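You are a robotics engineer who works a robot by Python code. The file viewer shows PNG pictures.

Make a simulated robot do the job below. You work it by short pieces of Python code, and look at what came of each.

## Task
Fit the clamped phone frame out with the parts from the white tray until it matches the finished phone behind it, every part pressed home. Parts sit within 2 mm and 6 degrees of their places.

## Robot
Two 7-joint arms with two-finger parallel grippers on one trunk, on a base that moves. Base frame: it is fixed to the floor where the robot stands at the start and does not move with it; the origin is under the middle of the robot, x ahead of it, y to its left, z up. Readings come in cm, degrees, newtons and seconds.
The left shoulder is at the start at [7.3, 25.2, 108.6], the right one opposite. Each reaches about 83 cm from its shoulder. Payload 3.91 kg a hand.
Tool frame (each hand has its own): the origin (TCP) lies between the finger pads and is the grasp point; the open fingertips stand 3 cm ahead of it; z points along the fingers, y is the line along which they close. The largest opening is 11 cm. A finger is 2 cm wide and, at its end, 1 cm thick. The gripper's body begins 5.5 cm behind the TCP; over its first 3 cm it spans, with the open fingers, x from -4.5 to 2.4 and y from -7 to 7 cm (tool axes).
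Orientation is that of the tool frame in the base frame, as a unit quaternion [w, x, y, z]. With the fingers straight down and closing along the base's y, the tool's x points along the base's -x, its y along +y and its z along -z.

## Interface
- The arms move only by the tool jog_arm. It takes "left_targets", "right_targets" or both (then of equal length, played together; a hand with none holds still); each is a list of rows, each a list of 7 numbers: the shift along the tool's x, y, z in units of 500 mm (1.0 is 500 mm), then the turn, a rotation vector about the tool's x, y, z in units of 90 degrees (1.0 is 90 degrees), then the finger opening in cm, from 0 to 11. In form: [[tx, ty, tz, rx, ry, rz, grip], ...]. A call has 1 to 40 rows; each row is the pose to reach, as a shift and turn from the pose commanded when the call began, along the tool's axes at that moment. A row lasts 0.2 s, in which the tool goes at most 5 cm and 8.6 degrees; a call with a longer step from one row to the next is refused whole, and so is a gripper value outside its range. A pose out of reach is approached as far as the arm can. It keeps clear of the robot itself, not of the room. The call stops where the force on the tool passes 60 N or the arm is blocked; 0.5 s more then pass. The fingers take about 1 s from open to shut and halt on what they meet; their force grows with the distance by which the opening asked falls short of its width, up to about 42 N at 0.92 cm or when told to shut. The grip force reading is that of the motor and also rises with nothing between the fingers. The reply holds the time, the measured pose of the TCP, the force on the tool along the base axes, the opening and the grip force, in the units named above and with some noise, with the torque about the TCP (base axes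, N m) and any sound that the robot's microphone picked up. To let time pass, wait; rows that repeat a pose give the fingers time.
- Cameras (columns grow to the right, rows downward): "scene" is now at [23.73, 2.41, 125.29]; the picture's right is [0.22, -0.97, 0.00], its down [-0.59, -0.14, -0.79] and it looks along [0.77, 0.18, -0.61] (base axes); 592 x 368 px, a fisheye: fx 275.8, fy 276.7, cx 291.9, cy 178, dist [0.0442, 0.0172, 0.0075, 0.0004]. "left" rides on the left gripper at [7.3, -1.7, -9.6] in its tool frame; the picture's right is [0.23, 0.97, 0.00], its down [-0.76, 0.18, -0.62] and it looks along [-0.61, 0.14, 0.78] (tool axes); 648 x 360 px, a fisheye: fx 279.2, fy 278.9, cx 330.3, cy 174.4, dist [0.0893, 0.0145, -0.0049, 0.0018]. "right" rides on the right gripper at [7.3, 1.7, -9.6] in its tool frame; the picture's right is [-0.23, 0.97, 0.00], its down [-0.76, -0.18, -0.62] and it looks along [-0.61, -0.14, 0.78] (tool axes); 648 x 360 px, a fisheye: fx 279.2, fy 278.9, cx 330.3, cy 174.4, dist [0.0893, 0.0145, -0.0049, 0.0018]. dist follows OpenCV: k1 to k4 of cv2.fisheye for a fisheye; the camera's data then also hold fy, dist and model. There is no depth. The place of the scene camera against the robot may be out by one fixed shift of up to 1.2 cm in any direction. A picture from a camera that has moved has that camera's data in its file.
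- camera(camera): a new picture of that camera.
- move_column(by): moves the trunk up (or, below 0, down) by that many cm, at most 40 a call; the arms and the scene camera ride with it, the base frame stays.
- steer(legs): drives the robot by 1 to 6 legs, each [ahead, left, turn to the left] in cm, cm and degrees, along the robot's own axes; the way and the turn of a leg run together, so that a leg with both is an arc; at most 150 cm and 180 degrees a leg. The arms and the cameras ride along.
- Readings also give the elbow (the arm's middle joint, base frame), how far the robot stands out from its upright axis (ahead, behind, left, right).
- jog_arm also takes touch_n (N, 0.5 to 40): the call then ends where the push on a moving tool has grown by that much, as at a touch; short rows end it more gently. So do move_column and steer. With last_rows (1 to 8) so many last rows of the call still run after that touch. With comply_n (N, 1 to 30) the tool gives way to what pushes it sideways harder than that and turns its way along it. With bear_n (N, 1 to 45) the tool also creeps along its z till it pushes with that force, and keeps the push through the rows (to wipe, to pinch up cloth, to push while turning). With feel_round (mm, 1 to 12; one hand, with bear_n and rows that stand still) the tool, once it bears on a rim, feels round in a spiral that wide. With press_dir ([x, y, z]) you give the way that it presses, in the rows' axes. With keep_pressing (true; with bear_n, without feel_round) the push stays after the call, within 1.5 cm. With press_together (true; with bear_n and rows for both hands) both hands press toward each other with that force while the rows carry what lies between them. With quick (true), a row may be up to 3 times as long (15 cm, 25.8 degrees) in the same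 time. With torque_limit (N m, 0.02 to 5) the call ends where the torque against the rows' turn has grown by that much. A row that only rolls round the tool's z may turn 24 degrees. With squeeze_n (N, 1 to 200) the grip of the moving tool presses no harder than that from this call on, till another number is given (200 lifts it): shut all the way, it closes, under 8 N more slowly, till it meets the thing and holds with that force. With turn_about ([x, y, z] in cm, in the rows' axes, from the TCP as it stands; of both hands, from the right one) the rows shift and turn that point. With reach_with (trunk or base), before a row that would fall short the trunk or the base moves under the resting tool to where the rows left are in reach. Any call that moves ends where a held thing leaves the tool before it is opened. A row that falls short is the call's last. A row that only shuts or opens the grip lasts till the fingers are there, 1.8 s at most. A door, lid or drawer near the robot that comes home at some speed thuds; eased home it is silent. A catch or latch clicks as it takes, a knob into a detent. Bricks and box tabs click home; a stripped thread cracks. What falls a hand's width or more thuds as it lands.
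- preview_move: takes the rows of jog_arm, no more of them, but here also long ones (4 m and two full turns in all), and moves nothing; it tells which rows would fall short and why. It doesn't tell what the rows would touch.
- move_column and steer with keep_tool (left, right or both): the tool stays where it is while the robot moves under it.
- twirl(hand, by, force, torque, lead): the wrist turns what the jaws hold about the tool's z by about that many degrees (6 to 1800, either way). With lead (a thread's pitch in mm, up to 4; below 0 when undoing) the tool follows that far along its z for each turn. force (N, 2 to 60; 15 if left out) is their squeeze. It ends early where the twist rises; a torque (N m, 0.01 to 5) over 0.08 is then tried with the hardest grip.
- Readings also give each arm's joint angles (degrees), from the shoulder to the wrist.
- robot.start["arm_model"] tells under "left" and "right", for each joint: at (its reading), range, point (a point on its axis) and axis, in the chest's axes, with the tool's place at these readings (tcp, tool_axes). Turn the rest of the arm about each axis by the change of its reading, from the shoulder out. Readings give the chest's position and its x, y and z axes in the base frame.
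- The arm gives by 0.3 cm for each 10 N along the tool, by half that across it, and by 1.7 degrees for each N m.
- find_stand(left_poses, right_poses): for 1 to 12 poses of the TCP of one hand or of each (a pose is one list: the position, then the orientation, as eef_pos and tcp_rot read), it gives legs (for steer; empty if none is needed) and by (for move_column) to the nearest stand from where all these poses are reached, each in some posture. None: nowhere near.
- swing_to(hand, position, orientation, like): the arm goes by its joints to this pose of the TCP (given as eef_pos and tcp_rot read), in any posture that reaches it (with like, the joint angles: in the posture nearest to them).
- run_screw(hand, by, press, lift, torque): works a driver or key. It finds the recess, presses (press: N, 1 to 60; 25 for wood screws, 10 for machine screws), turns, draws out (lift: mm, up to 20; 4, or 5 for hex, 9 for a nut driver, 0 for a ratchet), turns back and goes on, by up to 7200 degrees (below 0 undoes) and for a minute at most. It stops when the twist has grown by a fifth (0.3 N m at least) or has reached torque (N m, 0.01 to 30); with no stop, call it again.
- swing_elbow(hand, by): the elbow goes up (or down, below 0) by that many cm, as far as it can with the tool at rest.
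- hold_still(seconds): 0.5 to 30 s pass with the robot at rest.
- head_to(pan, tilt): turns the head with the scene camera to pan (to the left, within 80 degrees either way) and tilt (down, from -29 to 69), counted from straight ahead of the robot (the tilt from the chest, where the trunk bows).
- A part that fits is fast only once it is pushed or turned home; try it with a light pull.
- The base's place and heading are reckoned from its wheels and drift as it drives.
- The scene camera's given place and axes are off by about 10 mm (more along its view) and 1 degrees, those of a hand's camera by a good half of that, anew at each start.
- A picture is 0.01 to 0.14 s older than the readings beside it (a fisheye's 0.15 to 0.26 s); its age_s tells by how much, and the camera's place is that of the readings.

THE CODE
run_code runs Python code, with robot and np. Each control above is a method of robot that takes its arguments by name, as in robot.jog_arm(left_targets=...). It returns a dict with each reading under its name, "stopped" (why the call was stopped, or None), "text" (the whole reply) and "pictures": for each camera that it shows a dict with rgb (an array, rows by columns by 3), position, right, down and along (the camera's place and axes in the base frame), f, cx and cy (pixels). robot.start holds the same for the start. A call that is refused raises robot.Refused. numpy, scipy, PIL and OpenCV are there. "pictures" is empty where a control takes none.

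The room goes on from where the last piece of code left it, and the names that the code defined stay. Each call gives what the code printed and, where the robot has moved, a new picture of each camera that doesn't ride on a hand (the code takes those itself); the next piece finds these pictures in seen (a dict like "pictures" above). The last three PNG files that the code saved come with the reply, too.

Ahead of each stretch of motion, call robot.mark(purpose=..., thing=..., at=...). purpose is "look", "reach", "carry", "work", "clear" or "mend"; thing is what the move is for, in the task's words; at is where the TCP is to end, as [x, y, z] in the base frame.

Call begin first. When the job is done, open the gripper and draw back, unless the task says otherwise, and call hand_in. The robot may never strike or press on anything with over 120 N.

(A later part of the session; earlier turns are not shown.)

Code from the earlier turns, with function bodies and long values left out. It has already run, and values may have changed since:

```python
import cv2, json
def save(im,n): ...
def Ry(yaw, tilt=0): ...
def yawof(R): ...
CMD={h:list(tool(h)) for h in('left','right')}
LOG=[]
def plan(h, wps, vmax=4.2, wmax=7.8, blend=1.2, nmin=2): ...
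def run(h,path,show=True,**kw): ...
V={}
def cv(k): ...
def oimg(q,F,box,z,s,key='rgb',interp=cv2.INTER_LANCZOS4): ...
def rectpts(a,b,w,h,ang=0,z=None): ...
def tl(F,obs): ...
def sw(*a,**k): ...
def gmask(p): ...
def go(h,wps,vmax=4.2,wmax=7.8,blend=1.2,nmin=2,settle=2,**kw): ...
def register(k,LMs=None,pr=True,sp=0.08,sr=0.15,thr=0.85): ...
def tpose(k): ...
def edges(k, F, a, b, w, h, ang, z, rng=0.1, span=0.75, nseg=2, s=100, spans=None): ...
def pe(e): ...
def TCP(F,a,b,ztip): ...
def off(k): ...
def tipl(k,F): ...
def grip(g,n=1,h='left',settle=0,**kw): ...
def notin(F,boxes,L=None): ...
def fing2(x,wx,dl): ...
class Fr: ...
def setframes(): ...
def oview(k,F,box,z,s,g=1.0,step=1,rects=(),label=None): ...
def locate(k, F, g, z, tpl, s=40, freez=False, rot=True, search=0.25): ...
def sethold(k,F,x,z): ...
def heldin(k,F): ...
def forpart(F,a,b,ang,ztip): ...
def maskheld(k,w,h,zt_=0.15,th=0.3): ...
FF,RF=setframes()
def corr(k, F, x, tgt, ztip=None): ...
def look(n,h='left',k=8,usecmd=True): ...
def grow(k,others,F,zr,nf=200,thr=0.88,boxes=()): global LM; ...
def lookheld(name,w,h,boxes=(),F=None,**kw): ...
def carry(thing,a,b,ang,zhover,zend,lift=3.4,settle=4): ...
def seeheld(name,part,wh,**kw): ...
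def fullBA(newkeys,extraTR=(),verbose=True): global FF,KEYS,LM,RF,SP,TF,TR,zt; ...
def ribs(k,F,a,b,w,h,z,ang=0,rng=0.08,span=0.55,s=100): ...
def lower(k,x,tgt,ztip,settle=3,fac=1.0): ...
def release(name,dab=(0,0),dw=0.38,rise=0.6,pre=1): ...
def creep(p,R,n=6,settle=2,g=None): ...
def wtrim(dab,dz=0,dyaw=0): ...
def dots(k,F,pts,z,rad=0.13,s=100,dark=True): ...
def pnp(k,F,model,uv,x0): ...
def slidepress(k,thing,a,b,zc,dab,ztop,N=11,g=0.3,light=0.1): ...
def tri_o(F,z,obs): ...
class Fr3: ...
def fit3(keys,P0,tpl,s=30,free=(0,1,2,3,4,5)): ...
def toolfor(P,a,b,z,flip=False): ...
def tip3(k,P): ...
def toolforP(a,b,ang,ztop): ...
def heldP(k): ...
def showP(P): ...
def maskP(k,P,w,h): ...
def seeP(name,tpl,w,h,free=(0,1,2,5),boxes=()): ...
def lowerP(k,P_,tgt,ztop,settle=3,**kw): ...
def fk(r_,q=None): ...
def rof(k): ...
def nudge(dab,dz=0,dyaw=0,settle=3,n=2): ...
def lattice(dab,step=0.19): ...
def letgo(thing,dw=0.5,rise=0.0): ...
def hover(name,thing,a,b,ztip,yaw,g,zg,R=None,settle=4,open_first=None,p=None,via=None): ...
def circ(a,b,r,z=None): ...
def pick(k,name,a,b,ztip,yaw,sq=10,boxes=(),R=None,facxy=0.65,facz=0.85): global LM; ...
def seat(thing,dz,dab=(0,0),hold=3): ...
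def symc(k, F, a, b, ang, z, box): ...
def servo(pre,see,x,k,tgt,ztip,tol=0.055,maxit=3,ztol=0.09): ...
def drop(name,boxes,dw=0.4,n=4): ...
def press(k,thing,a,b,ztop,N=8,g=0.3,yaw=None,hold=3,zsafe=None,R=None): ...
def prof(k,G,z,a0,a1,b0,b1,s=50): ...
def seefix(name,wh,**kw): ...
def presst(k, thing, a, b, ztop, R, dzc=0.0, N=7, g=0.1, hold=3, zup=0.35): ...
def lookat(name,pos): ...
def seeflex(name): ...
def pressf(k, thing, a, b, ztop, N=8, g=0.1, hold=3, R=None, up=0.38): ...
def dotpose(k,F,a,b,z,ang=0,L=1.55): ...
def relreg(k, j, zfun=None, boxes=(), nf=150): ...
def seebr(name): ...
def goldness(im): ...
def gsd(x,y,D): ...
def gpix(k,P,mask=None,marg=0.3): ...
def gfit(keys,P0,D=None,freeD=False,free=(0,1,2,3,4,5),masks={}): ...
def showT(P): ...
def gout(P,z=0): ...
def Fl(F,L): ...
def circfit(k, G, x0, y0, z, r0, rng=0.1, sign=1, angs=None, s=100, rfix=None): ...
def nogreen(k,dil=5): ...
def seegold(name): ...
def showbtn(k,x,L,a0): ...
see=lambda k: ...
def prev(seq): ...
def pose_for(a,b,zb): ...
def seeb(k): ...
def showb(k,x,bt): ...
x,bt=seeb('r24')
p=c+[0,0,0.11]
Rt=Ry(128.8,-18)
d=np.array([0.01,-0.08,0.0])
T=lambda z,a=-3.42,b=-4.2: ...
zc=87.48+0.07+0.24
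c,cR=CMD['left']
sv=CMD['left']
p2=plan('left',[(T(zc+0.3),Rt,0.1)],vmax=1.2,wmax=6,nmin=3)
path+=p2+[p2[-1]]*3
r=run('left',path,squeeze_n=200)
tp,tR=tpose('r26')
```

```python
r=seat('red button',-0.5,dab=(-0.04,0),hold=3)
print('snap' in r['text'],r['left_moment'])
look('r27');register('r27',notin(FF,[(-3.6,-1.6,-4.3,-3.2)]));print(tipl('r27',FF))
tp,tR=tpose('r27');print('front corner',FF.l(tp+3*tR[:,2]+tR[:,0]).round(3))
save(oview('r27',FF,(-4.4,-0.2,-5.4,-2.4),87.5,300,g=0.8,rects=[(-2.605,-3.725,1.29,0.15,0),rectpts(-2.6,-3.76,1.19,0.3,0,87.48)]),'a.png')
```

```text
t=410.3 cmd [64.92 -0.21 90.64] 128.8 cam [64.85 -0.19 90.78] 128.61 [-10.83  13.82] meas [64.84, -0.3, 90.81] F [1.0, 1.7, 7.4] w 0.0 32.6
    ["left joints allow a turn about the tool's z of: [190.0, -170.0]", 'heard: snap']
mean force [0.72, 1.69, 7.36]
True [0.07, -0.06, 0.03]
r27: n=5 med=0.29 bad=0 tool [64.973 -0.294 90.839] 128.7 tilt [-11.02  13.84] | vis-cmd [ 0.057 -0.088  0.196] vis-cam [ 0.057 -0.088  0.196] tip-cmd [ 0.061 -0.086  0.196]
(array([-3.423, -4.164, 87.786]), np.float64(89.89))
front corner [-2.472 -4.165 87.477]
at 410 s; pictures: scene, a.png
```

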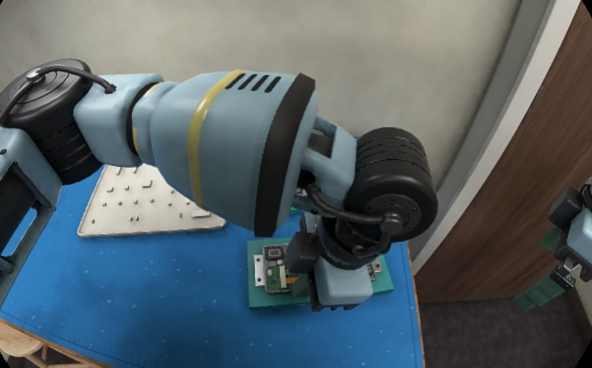

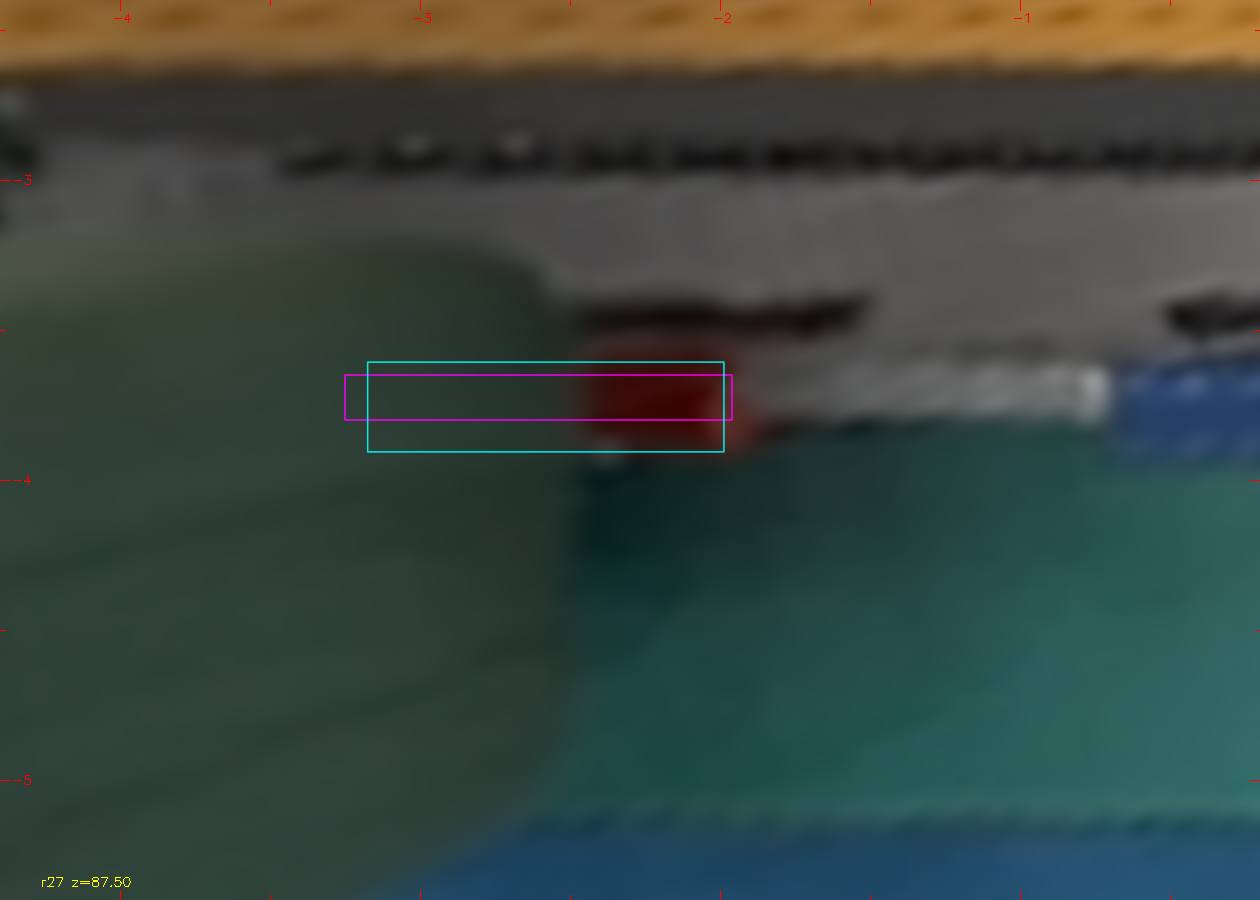

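```python
for k in ['ref1','ref2']:
    q=cv(k);tp,tR=tpose(k)
    print(k,'cam in RF',RF.l(q['position']).round(2),'tool',RF.l(tp).round(2),round(yawof(tR),1),tR[:,2].round(2),V[k]['width'])
print(RF.ang,FF.ang,RF.z0,FF.z0,RF.w(0,0,87),FF.w(0,0,87))
save(oview('ref1',RF,(-8.5,8.5,-4.6,4.6),87.4,75,g=0.8),'a.png')
save(oview('ref2',RF,(-8.5,8.5,-4.6,4.6),87.4,75,g=0.8),'b.png')
```

```text
ref1 cam in RF [  3.99  -4.08 103.85] tool [ 2.09  2.75 94.79] 116.1 [-0. -0. -1.] 11.01
ref2 cam in RF [  2.71  -7.65 101.88] tool [ 0.68 -0.85 92.83] 117.3 [-0.  0. -1.] 11.01
27.45349310493728 -51.19396682858984 0.20587673911485638 0.19982980651326443 [87.21661179 11.65622706 87.20587674] [69.78650735  0.37254319 87.19982981]
at 410 s; pictures: a.png, b.png
```

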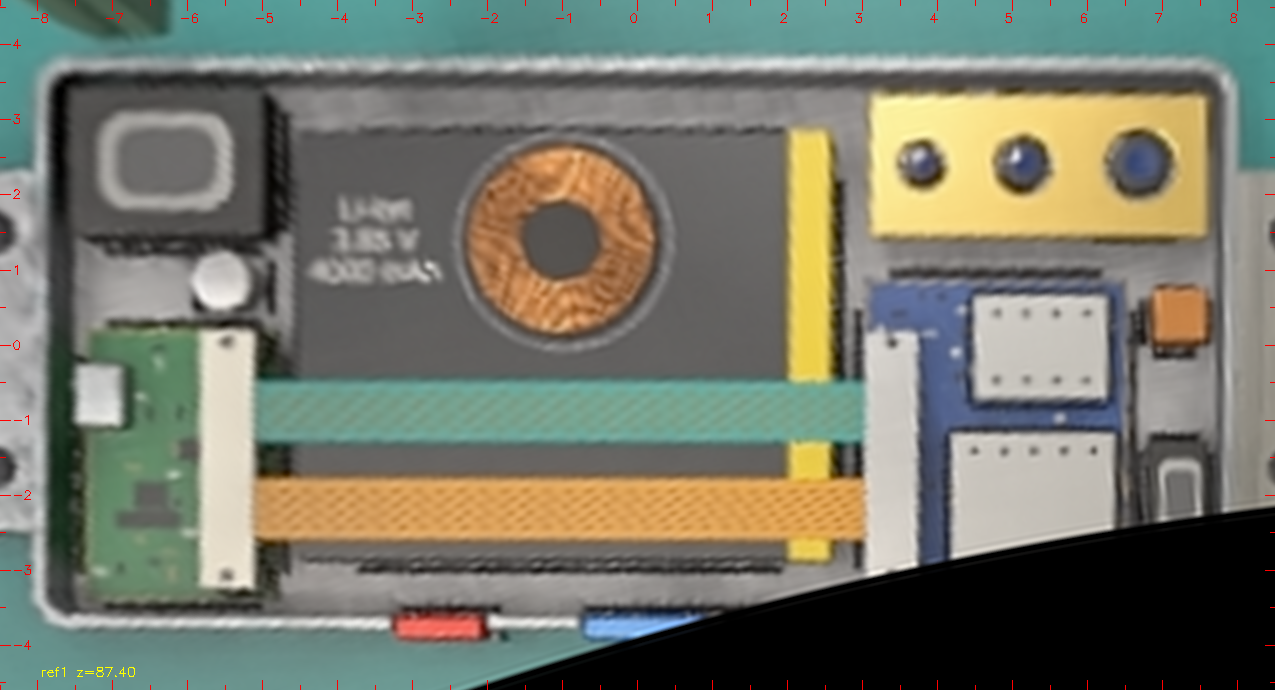

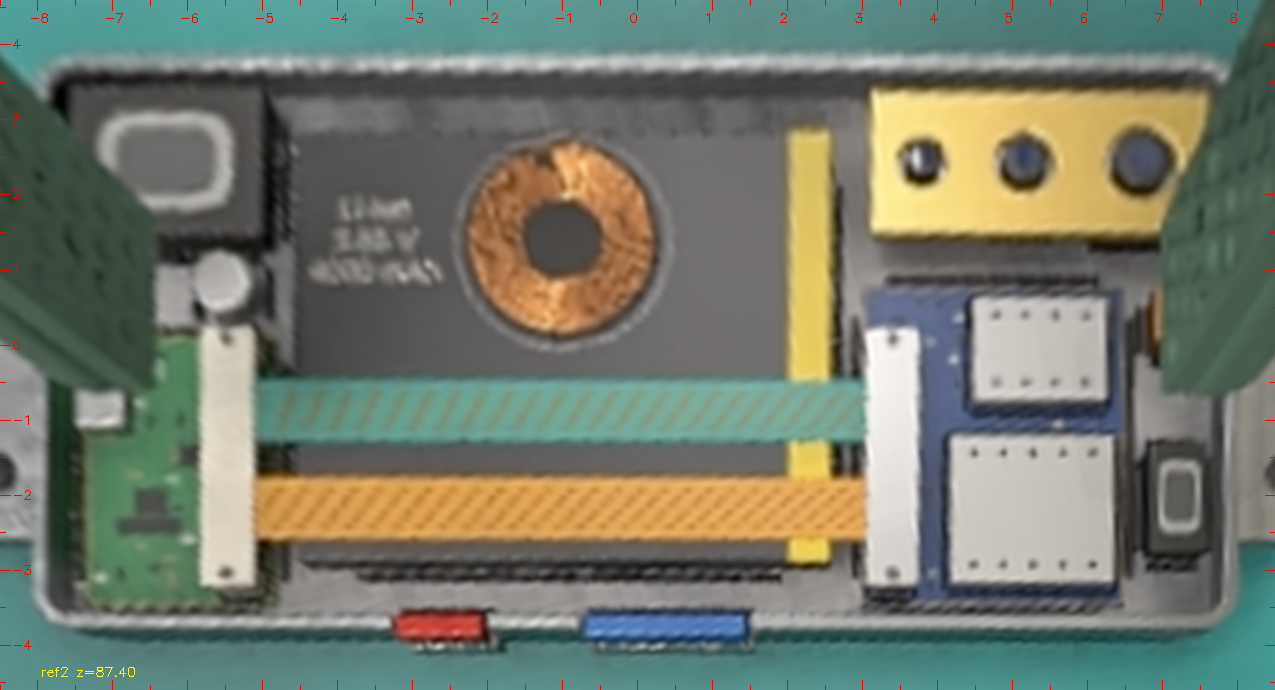

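```python
for i,l in enumerate(LOG):
    r_=l[5];F_=r_.get('left_mean force') or r_['left_wrist_force'];sn=[x for x in r_['text'].split('\n') if 'heard' in x]
    if sn or abs(F_[2])>6:
        tip=FF.l(l[1]+3*l[2][:,2])
        print(i,r_['t'],'tip',tip.round(2),'F',F_,'w',r_['left_width'],sn)
print(list(V.keys()))
```

```text
14 39.0 tip [ 4.83 -1.24 86.82] F [-1.74, 0.87, 9.48] w 0.04 ['heard: snap']
21 57.9 tip [ 5.29  0.08 87.02] F [-0.23, 0.43, 6.86] w 0.26 ['heard: snap']
30 77.3 tip [ 5.21 -2.1  87.04] F [0.05, 0.42, 6.37] w 0.43 ['heard: snap']
37 95.0 tip [-6.84 -0.64 87.02] F [0.38, -0.09, 4.45] w 0.81 ['heard: snap']
44 110.0 tip [-5.63  1.4  86.91] F [-2.03, 2.52, 7.37] w 0.68 []
48 116.8 tip [-5.6   1.1  87.08] F [-2.24, 0.38, 8.73] w 0.0 ['heard: snap']
55 132.1 tip [-6.32  2.2  87.27] F [0.33, -0.33, 6.95] w 0.21 ['heard: snap']
62 148.1 tip [ 5.18  2.32 87.43] F [-0.56, 0.69, 6.14] w 0.0 ['heard: snap']
70 164.2 tip [ 6.62  2.43 87.38] F [-1.7, 2.1, 8.36] w 0.0 ['heard: snap']
77 180.2 tip [ 6.65  0.45 87.34] F [0.15, 0.02, 3.46] w 0.0 ['heard: snap']
84 194.0 tip [ 6.56 -1.98 87.28] F [-0.86, 0.92, 7.16] w 0.0 ['heard: snap']
91 209.3 tip [-1.11 -0.62 86.97] F [-1.99, -0.44, 7.61] w 7.13 []
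92 212.8 tip [-1.09  0.03 87.18] F [-0.08, 0.65, 7.73] w 4.02 []
93 214.1 tip [-1.09  0.03 86.93] F [-2.24, 3.33, 14.29] w 4.02 []
94 215.4 tip [-1.12  0.08 86.68] F [-0.88, 1.61, 18.66] w 4.02 []
95 216.9 tip [-1.12  0.08 86.32] F [-1.55, 2.29, 25.28] w 4.02 []
100 232.0 tip [-1.03  0.03 87.06] F [-0.2, 0.68, 9.39] w 0.48 []
101 235.3 tip [-1.03  0.03 85.71] F [-1.23, 4.55, 37.17] w 0.48 []
108 251.0 tip [-0.99  1.4  87.13] F [-2.26, 2.45, 9.33] w 0.65 []
109 253.5 tip [-1.07  1.4  86.73] F [-1.74, 1.31, 17.26] w 0.65 []
115 267.1 tip [-1.02 -0.94 87.33] F [-0.04, 0.13, 5.11] w 0.01 ['heard: snap']
121 280.7 tip [-1.16 -2.31 87.19] F [-0.66, 0.75, 8.74] w 0.0 ['heard: snap']
128 294.8 tip [ 3.28 -1.51 87.38] F [-0.6, 0.43, 4.7] w 0.91 ['heard: snap']
134 307.7 tip [-5.43 -1.49 87.32] F [-0.13, 0.99, 5.37] w 0.91 ['heard: snap']
140 320.5 tip [ 3.59  2.33 87.34] F [2.0, 0.13, 7.91] w 0.0 ['heard: snap']
146 335.0 tip [ 5.11  2.31 87.6 ] F [-2.15, -0.06, 7.4] w 0.0 ['heard: snap']
158 353.9 tip [ 0.29 -4.12 87.28] F [-0.9, 0.86, 8.95] w 0.01 ['heard: snap']
186 410.3 tip [-3.53 -4.16 87.59] F [0.72, 1.69, 7.36] w 0.0 ['heard: snap']
['ref1', 'ref2', 'fr1', 'R2', 'fr2', 'tr1', 'tr2', 'L1', 'tr2s', 'b1', 'b2', 'b3', 'b4', 'b5', 'b6', 'b7', 'b8', 's1', 's2', 's3', 's4', 's5', 's6', 'B1', 'B2', 'B3', 'B4', 'B5', 'B6', 'B7', 'B8', 'B9', 'B10', 'g1', 'g2', 'g3', 'g4', 'g5', 'g6', 'g7', 'm1', 'm2', 'm3', 'm4', 'm5', 'm6', 'm7', 'm8', 'm9', 'm10', 'p1', 'p2', 'p3', 'p40', 'p41', 'p5', 'c1', 'c2', 'c3', 'c40', 'c41', 'c5', 'C1', 'C2', 'C3', 'C40', 'C41', 'C42', 'C5', 'o1', 'o2', 'o3', 'o40', 'o41', 'o5', 'e1', 'e2', 'e3', 'e40', 'e41', 'e5', 't1', 't2', 't3', 't40', 't41', 't5', 't6', 't7', 't8', 't9', 't10', 't11', 't12', 't13', 'k1', 'k2', 'k3', 'k40', 'k5', 'f1', 'f2', 'f3', 'f4',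 'f5', 'h1', 'h2', 'h3', 'h40', 'h5', 'v1', 'v2', 'v3', 'v40', 'v41', 'v5', 'w1', 'w2', 'w3', 'w4', 'w5', 'q1', 'q2', 'q3', 'q40', 'q5', 'a1', 'a2', 'a3', 'a4', 'a5', 'u1', 'u2', 'u3', 'u40', 'u5', 'u6', 'u7', 'u8', 'u9', 'u9b', 'u10', 'r1', 'r2', 'r3', 'r4', 'r5', 'r60', 'r61', 'r62', 'r7', 'r8', 'r9', 'r10', 'r11', 'r12', 'r13', 'r14', 'r15', 'r16', 'r17', 'r18', 'r19', 'r20', 'r21', 'r22', 'r23', 'r24', 'r25', 'r26', 'r27']
at 410 s; pictures: none, as the robot has not moved
```

```python
pf=FF.w(2.0,-1.7,99.0)
robot.mark(purpose='clear',thing='phone frame',at=pf.round(1).tolist())
c,cR=CMD['left']
r=go('left',[(c+[0,0,2.2],None,0.1),(pf,128.8,11.0)],blend=1.2,settle=4)
look('fin');register('fin',sp=0.12);print(tipl('fin',FF))
save(cv2.resize(V['fin']['rgb'].astype(np.float32),None,fx=2,fy=2,interpolation=cv2.INTER_CUBIC),'a.png')
A=oview('fin',FF,(-8.5,8.5,-4.6,4.6),87.4,75,g=0.8);B=oview('ref2',RF,(-8.5,8.5,-4.6,4.6),87.4,75,g=0.8)
save(np.vstack([A,B]),'b.png')
```

```text
t=412.6 cmd [69.72 -2.25 99.2 ] 128.8 cam [69.64 -2.2  99.2 ] 128.76 [0.09 0.36] meas [69.58, -2.32, 99.24] F [-0.5, -0.1, -0.2] w 11.02 0.1
    ["left joints allow a turn about the tool's z of: [180.0, -160.0]"]
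fin: n=114 med=0.17 bad=5 tool [69.651 -2.307 99.204] 128.83 tilt [0.03 0.26] | vis-cmd [-0.064 -0.055  0.004] vis-cam [-0.064 -0.055  0.004] tip-cmd [-0.062 -0.042  0.004]
(array([ 1.993, -1.774, 96.004]), np.float64(90.02))
at 413 s; pictures: scene, a.png, b.png
```

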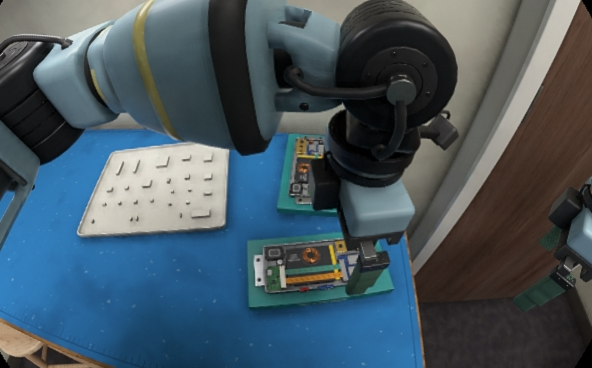

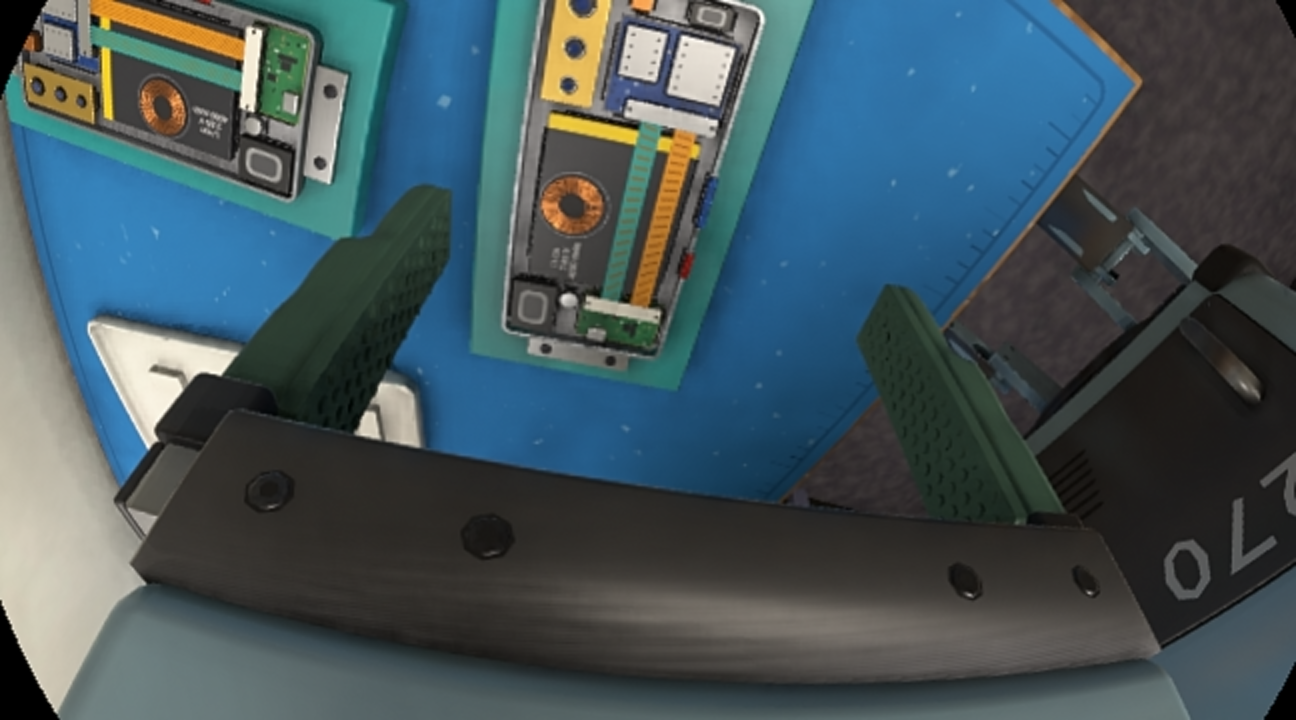

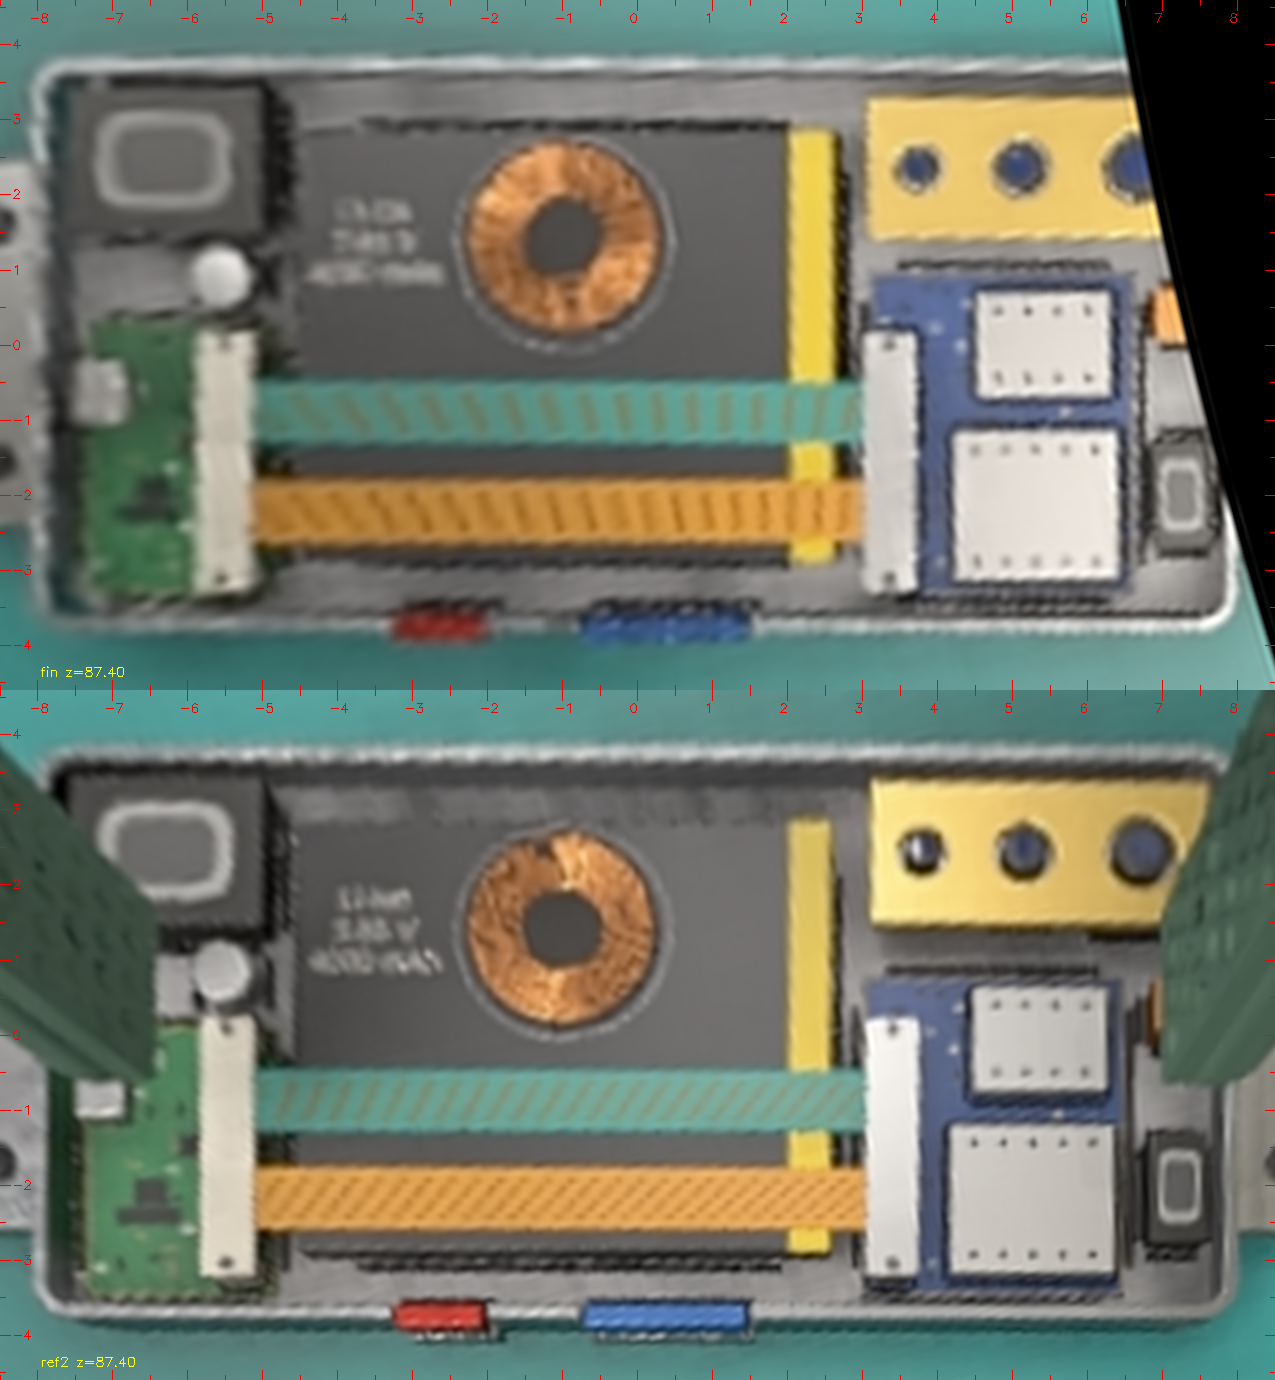

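```python
def blobc(k,F,box,z,fn,s=60):
    q=cv(k);im=oimg(q,F,box,z,s).astype(float);m=fn(im).astype(np.uint8)
    n,lab,st,ce=cv2.connectedComponentsWithStats(m);i=1+st[1:,4].argmax()
    cs,_=cv2.findContours((lab==i).astype(np.uint8),cv2.RETR_EXTERNAL,cv2.CHAIN_APPROX_NONE);cn=max(cs,key=len)
    M=cv2.moments(cn);a=box[0]+(M['m10']/M['m00']+.5)/s;b=box[3]-(M['m01']/M['m00']+.5)/s
    (_,_),(w,h),an=cv2.minAreaRect(cn)
    return np.array([a,b,z]),F.l(q['position']),(round(w/s,2),round(h/s,2),round(an,1))
def tri(obs):
    A=np.zeros((3,3));B=np.zeros(3)
    for X,C,_ in obs:
        d=(X-C)/np.linalg.norm(X-C);P=np.eye(3)-np.outer(d,d);A+=P;B+=P@C
    return np.linalg.solve(A,B)
cop=lambda im:(im[...,0]-im[...,2])>0.30*im[...,0]+5
yel=lambda im:((im[...,0]+im[...,1])/2-im[...,2])>0.27*im[...,0]+5
for nm,fn,box in[('coil',cop,(-2.7,0.7,-0.2,3.1)),('yellow',lambda im:yel(im)&(im[...,1]>0.8*im[...,0])&(im[...,0]>im[...,1]),(1.5,2.95,-0.2,3.3))]:
    for F,ks in[(FF,['fin','r26','r25','r20','u1','u10','r12']),(RF,['ref1','ref2','fin'])]:
        obs=[]
        for k in ks:
            try:
                o=blobc(k,F,box,87.4,fn);print(nm,k,o[0].round(3),o[1].round(1),o[2]);obs.append(o)
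            except Exception as e: print(nm,k,'--')
        globals()['obs_'+nm+('F' if F is FF else 'R')]=obs
```

```text
coil fin [-0.983  1.432 87.4  ] [  8.8   0.2 108. ] (2.63, 2.58, 62.2)
coil r26 [-1.018  1.439 87.4  ] [ 6.8 -2.2 97.5] (2.53, 2.57, 90.0)
coil r25 [-0.996  1.438 87.4  ] [ 3.7 -2.8 99.6] (2.55, 2.55, 90.0)
coil r20 [-0.946  1.387 87.4  ] [-5.8  7.7 99.8] (2.58, 2.56, 77.2)
coil u1 --
coil u10 [-0.98   1.489 87.4  ] [ 7.2 -1.7 99.6] (2.53, 2.58, 90.0)
coil r12 [-0.145  1.368 87.4  ] [ -0.5 -11.8  98.9] (0.78, 2.24, 13.6)
coil ref1 [-1.01  1.4  87.4 ] [  4.   -4.1 103.8] (2.56, 2.56, 45.0)
coil ref2 [-1.013  1.408 87.4  ] [  2.7  -7.7 101.9] (2.57, 2.55, 73.7)
coil fin [-0.973  1.397 87.4  ] [-18.7 -10.6 108. ] (2.64, 2.59, 10.3)
yellow fin [ 2.299  1.355 87.4  ] [  8.8   0.2 108. ] (0.81, 3.11, 0.8)
yellow r26 [ 2.109  0.367 87.4  ] [ 6.8 -2.2 97.5] (1.5, 0.32, 90.0)
yellow r25 [ 2.151  0.777 87.4  ] [ 3.7 -2.8 99.6] (2.7, 0.52, 80.0)
yellow r20 [ 2.295  1.354 87.4  ] [-5.8  7.7 99.8] (3.15, 0.74, 89.7)
yellow u1 --
yellow u10 [ 2.324  1.342 87.4  ] [ 7.2 -1.7 99.6] (3.1, 0.68, 90.0)
yellow r12 [ 2.296  1.375 87.4  ] [ -0.5 -11.8  98.9] (3.15, 0.75, 90.0)
yellow ref1 [ 2.308  1.315 87.4  ] [  4.   -4.1 103.8] (0.73, 3.08, 0.0)
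yellow ref2 [ 2.32   1.319 87.4  ] [  2.7  -7.7 101.9] (0.71, 3.12, 0.4)
yellow fin [ 2.234  1.352 87.4  ] [-18.7 -10.6 108. ] (3.14, 0.95, 89.3)
at 413 s; pictures: none, as the robot has not moved
```

```python
print('coil work',tri(obs_coilF[:5]).round(3),'ref',tri(obs_coilR).round(3))
print('yellow work',tri([obs_yellowF[i] for i in(0,3,4,5)]).round(3),'ref',tri(obs_yellowR).round(3))
red=lambda im:(im[...,0]>1.9*im[...,1])&(im[...,0]>45)
for F,ks in[(FF,['fin']),(RF,['ref1','ref2'])]:
    for k in ks: print('red',k,blobc(k,F,(-3.8,-1.4,-4.4,-3.1),87.4,red))
A=oview('fin',FF,(-4.4,2.4,-4.6,-2.6),87.45,180,g=0.8);B=oview('ref2',RF,(-4.4,2.4,-4.6,-2.6),87.45,180,g=0.8)
save(np.vstack([A,B]),'a.png')
sc=robot.camera(camera='scene')['pictures']['scene']['rgb'];save(cv2.resize(np.asarray(sc).astype(np.float32),None,fx=2.2,fy=2.2,interpolation=cv2.INTER_CUBIC),'b.png')
```

```text
coil work [-0.963  1.432 87.457] ref [-1.001  1.384 87.434]
yellow work [ 2.302  1.354 87.399] ref [ 2.306  1.365 87.327]
red fin (array([-2.64246122, -3.72780195, 87.4       ]), array([  8.81788636,   0.23838212, 108.04823967]), (0.37, 1.13, 90.0))
red ref1 (array([-2.62377626, -3.74557563, 87.4       ]), array([  3.99397111,  -4.07552609, 103.8497095 ]), (0.38, 1.27, 90.0))
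red ref2 (array([-2.62181347, -3.74543067, 87.4       ]), array([  2.70869837,  -7.65330307, 101.88075058]), (0.42, 1.23, 90.0))
at 413 s; pictures: a.png, b.png
```

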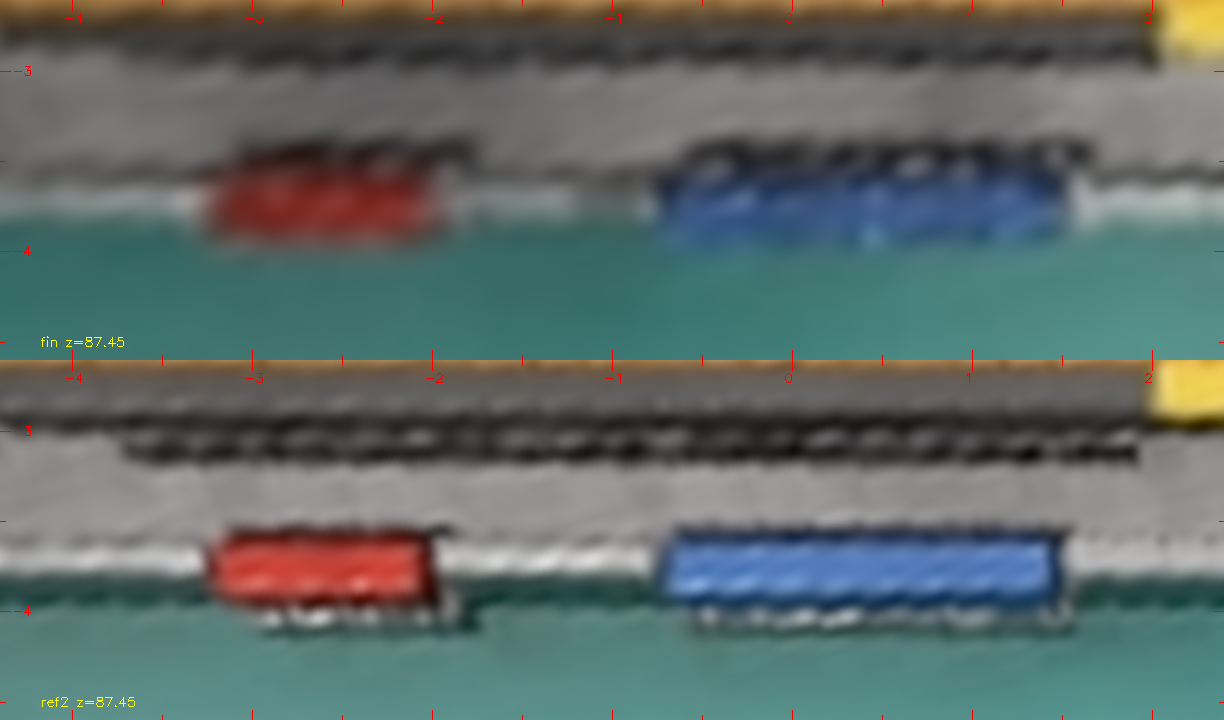

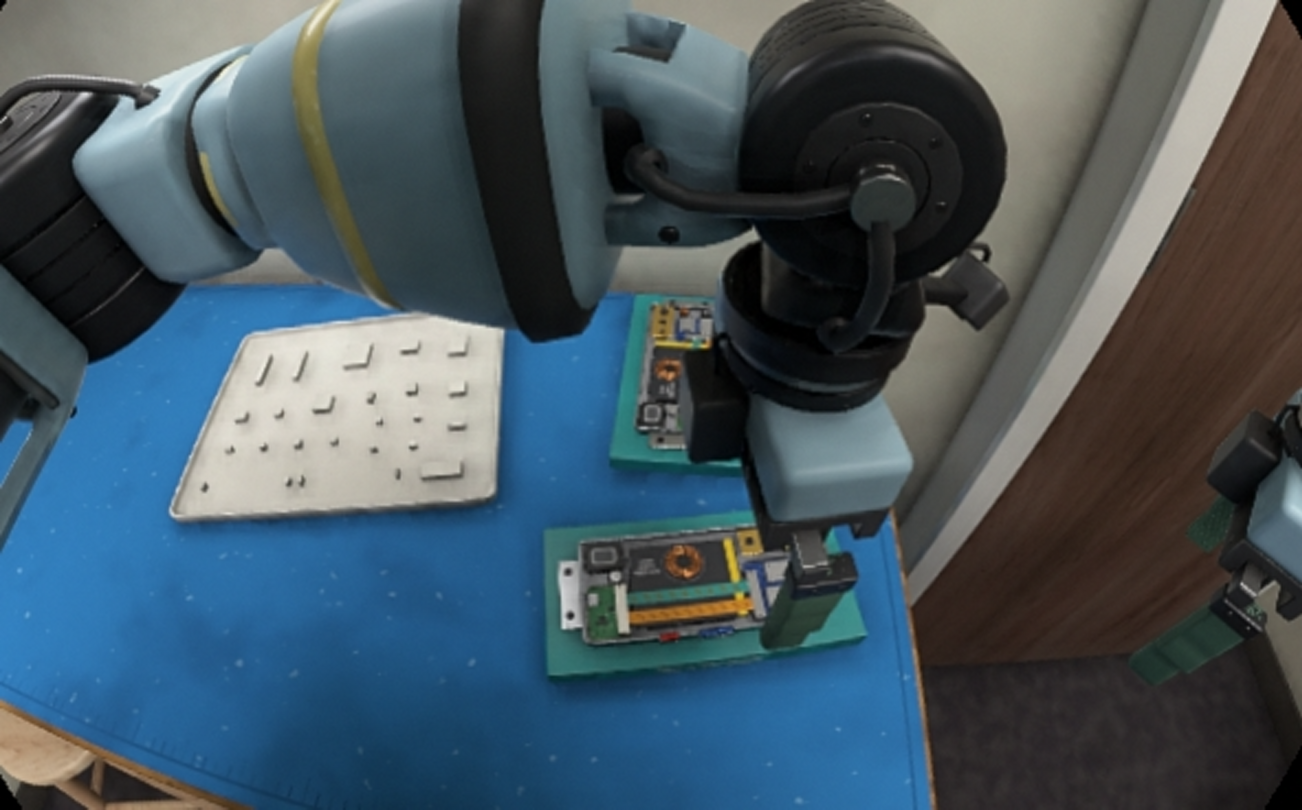

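Request:
hand_in()

```text
Handed in.
```

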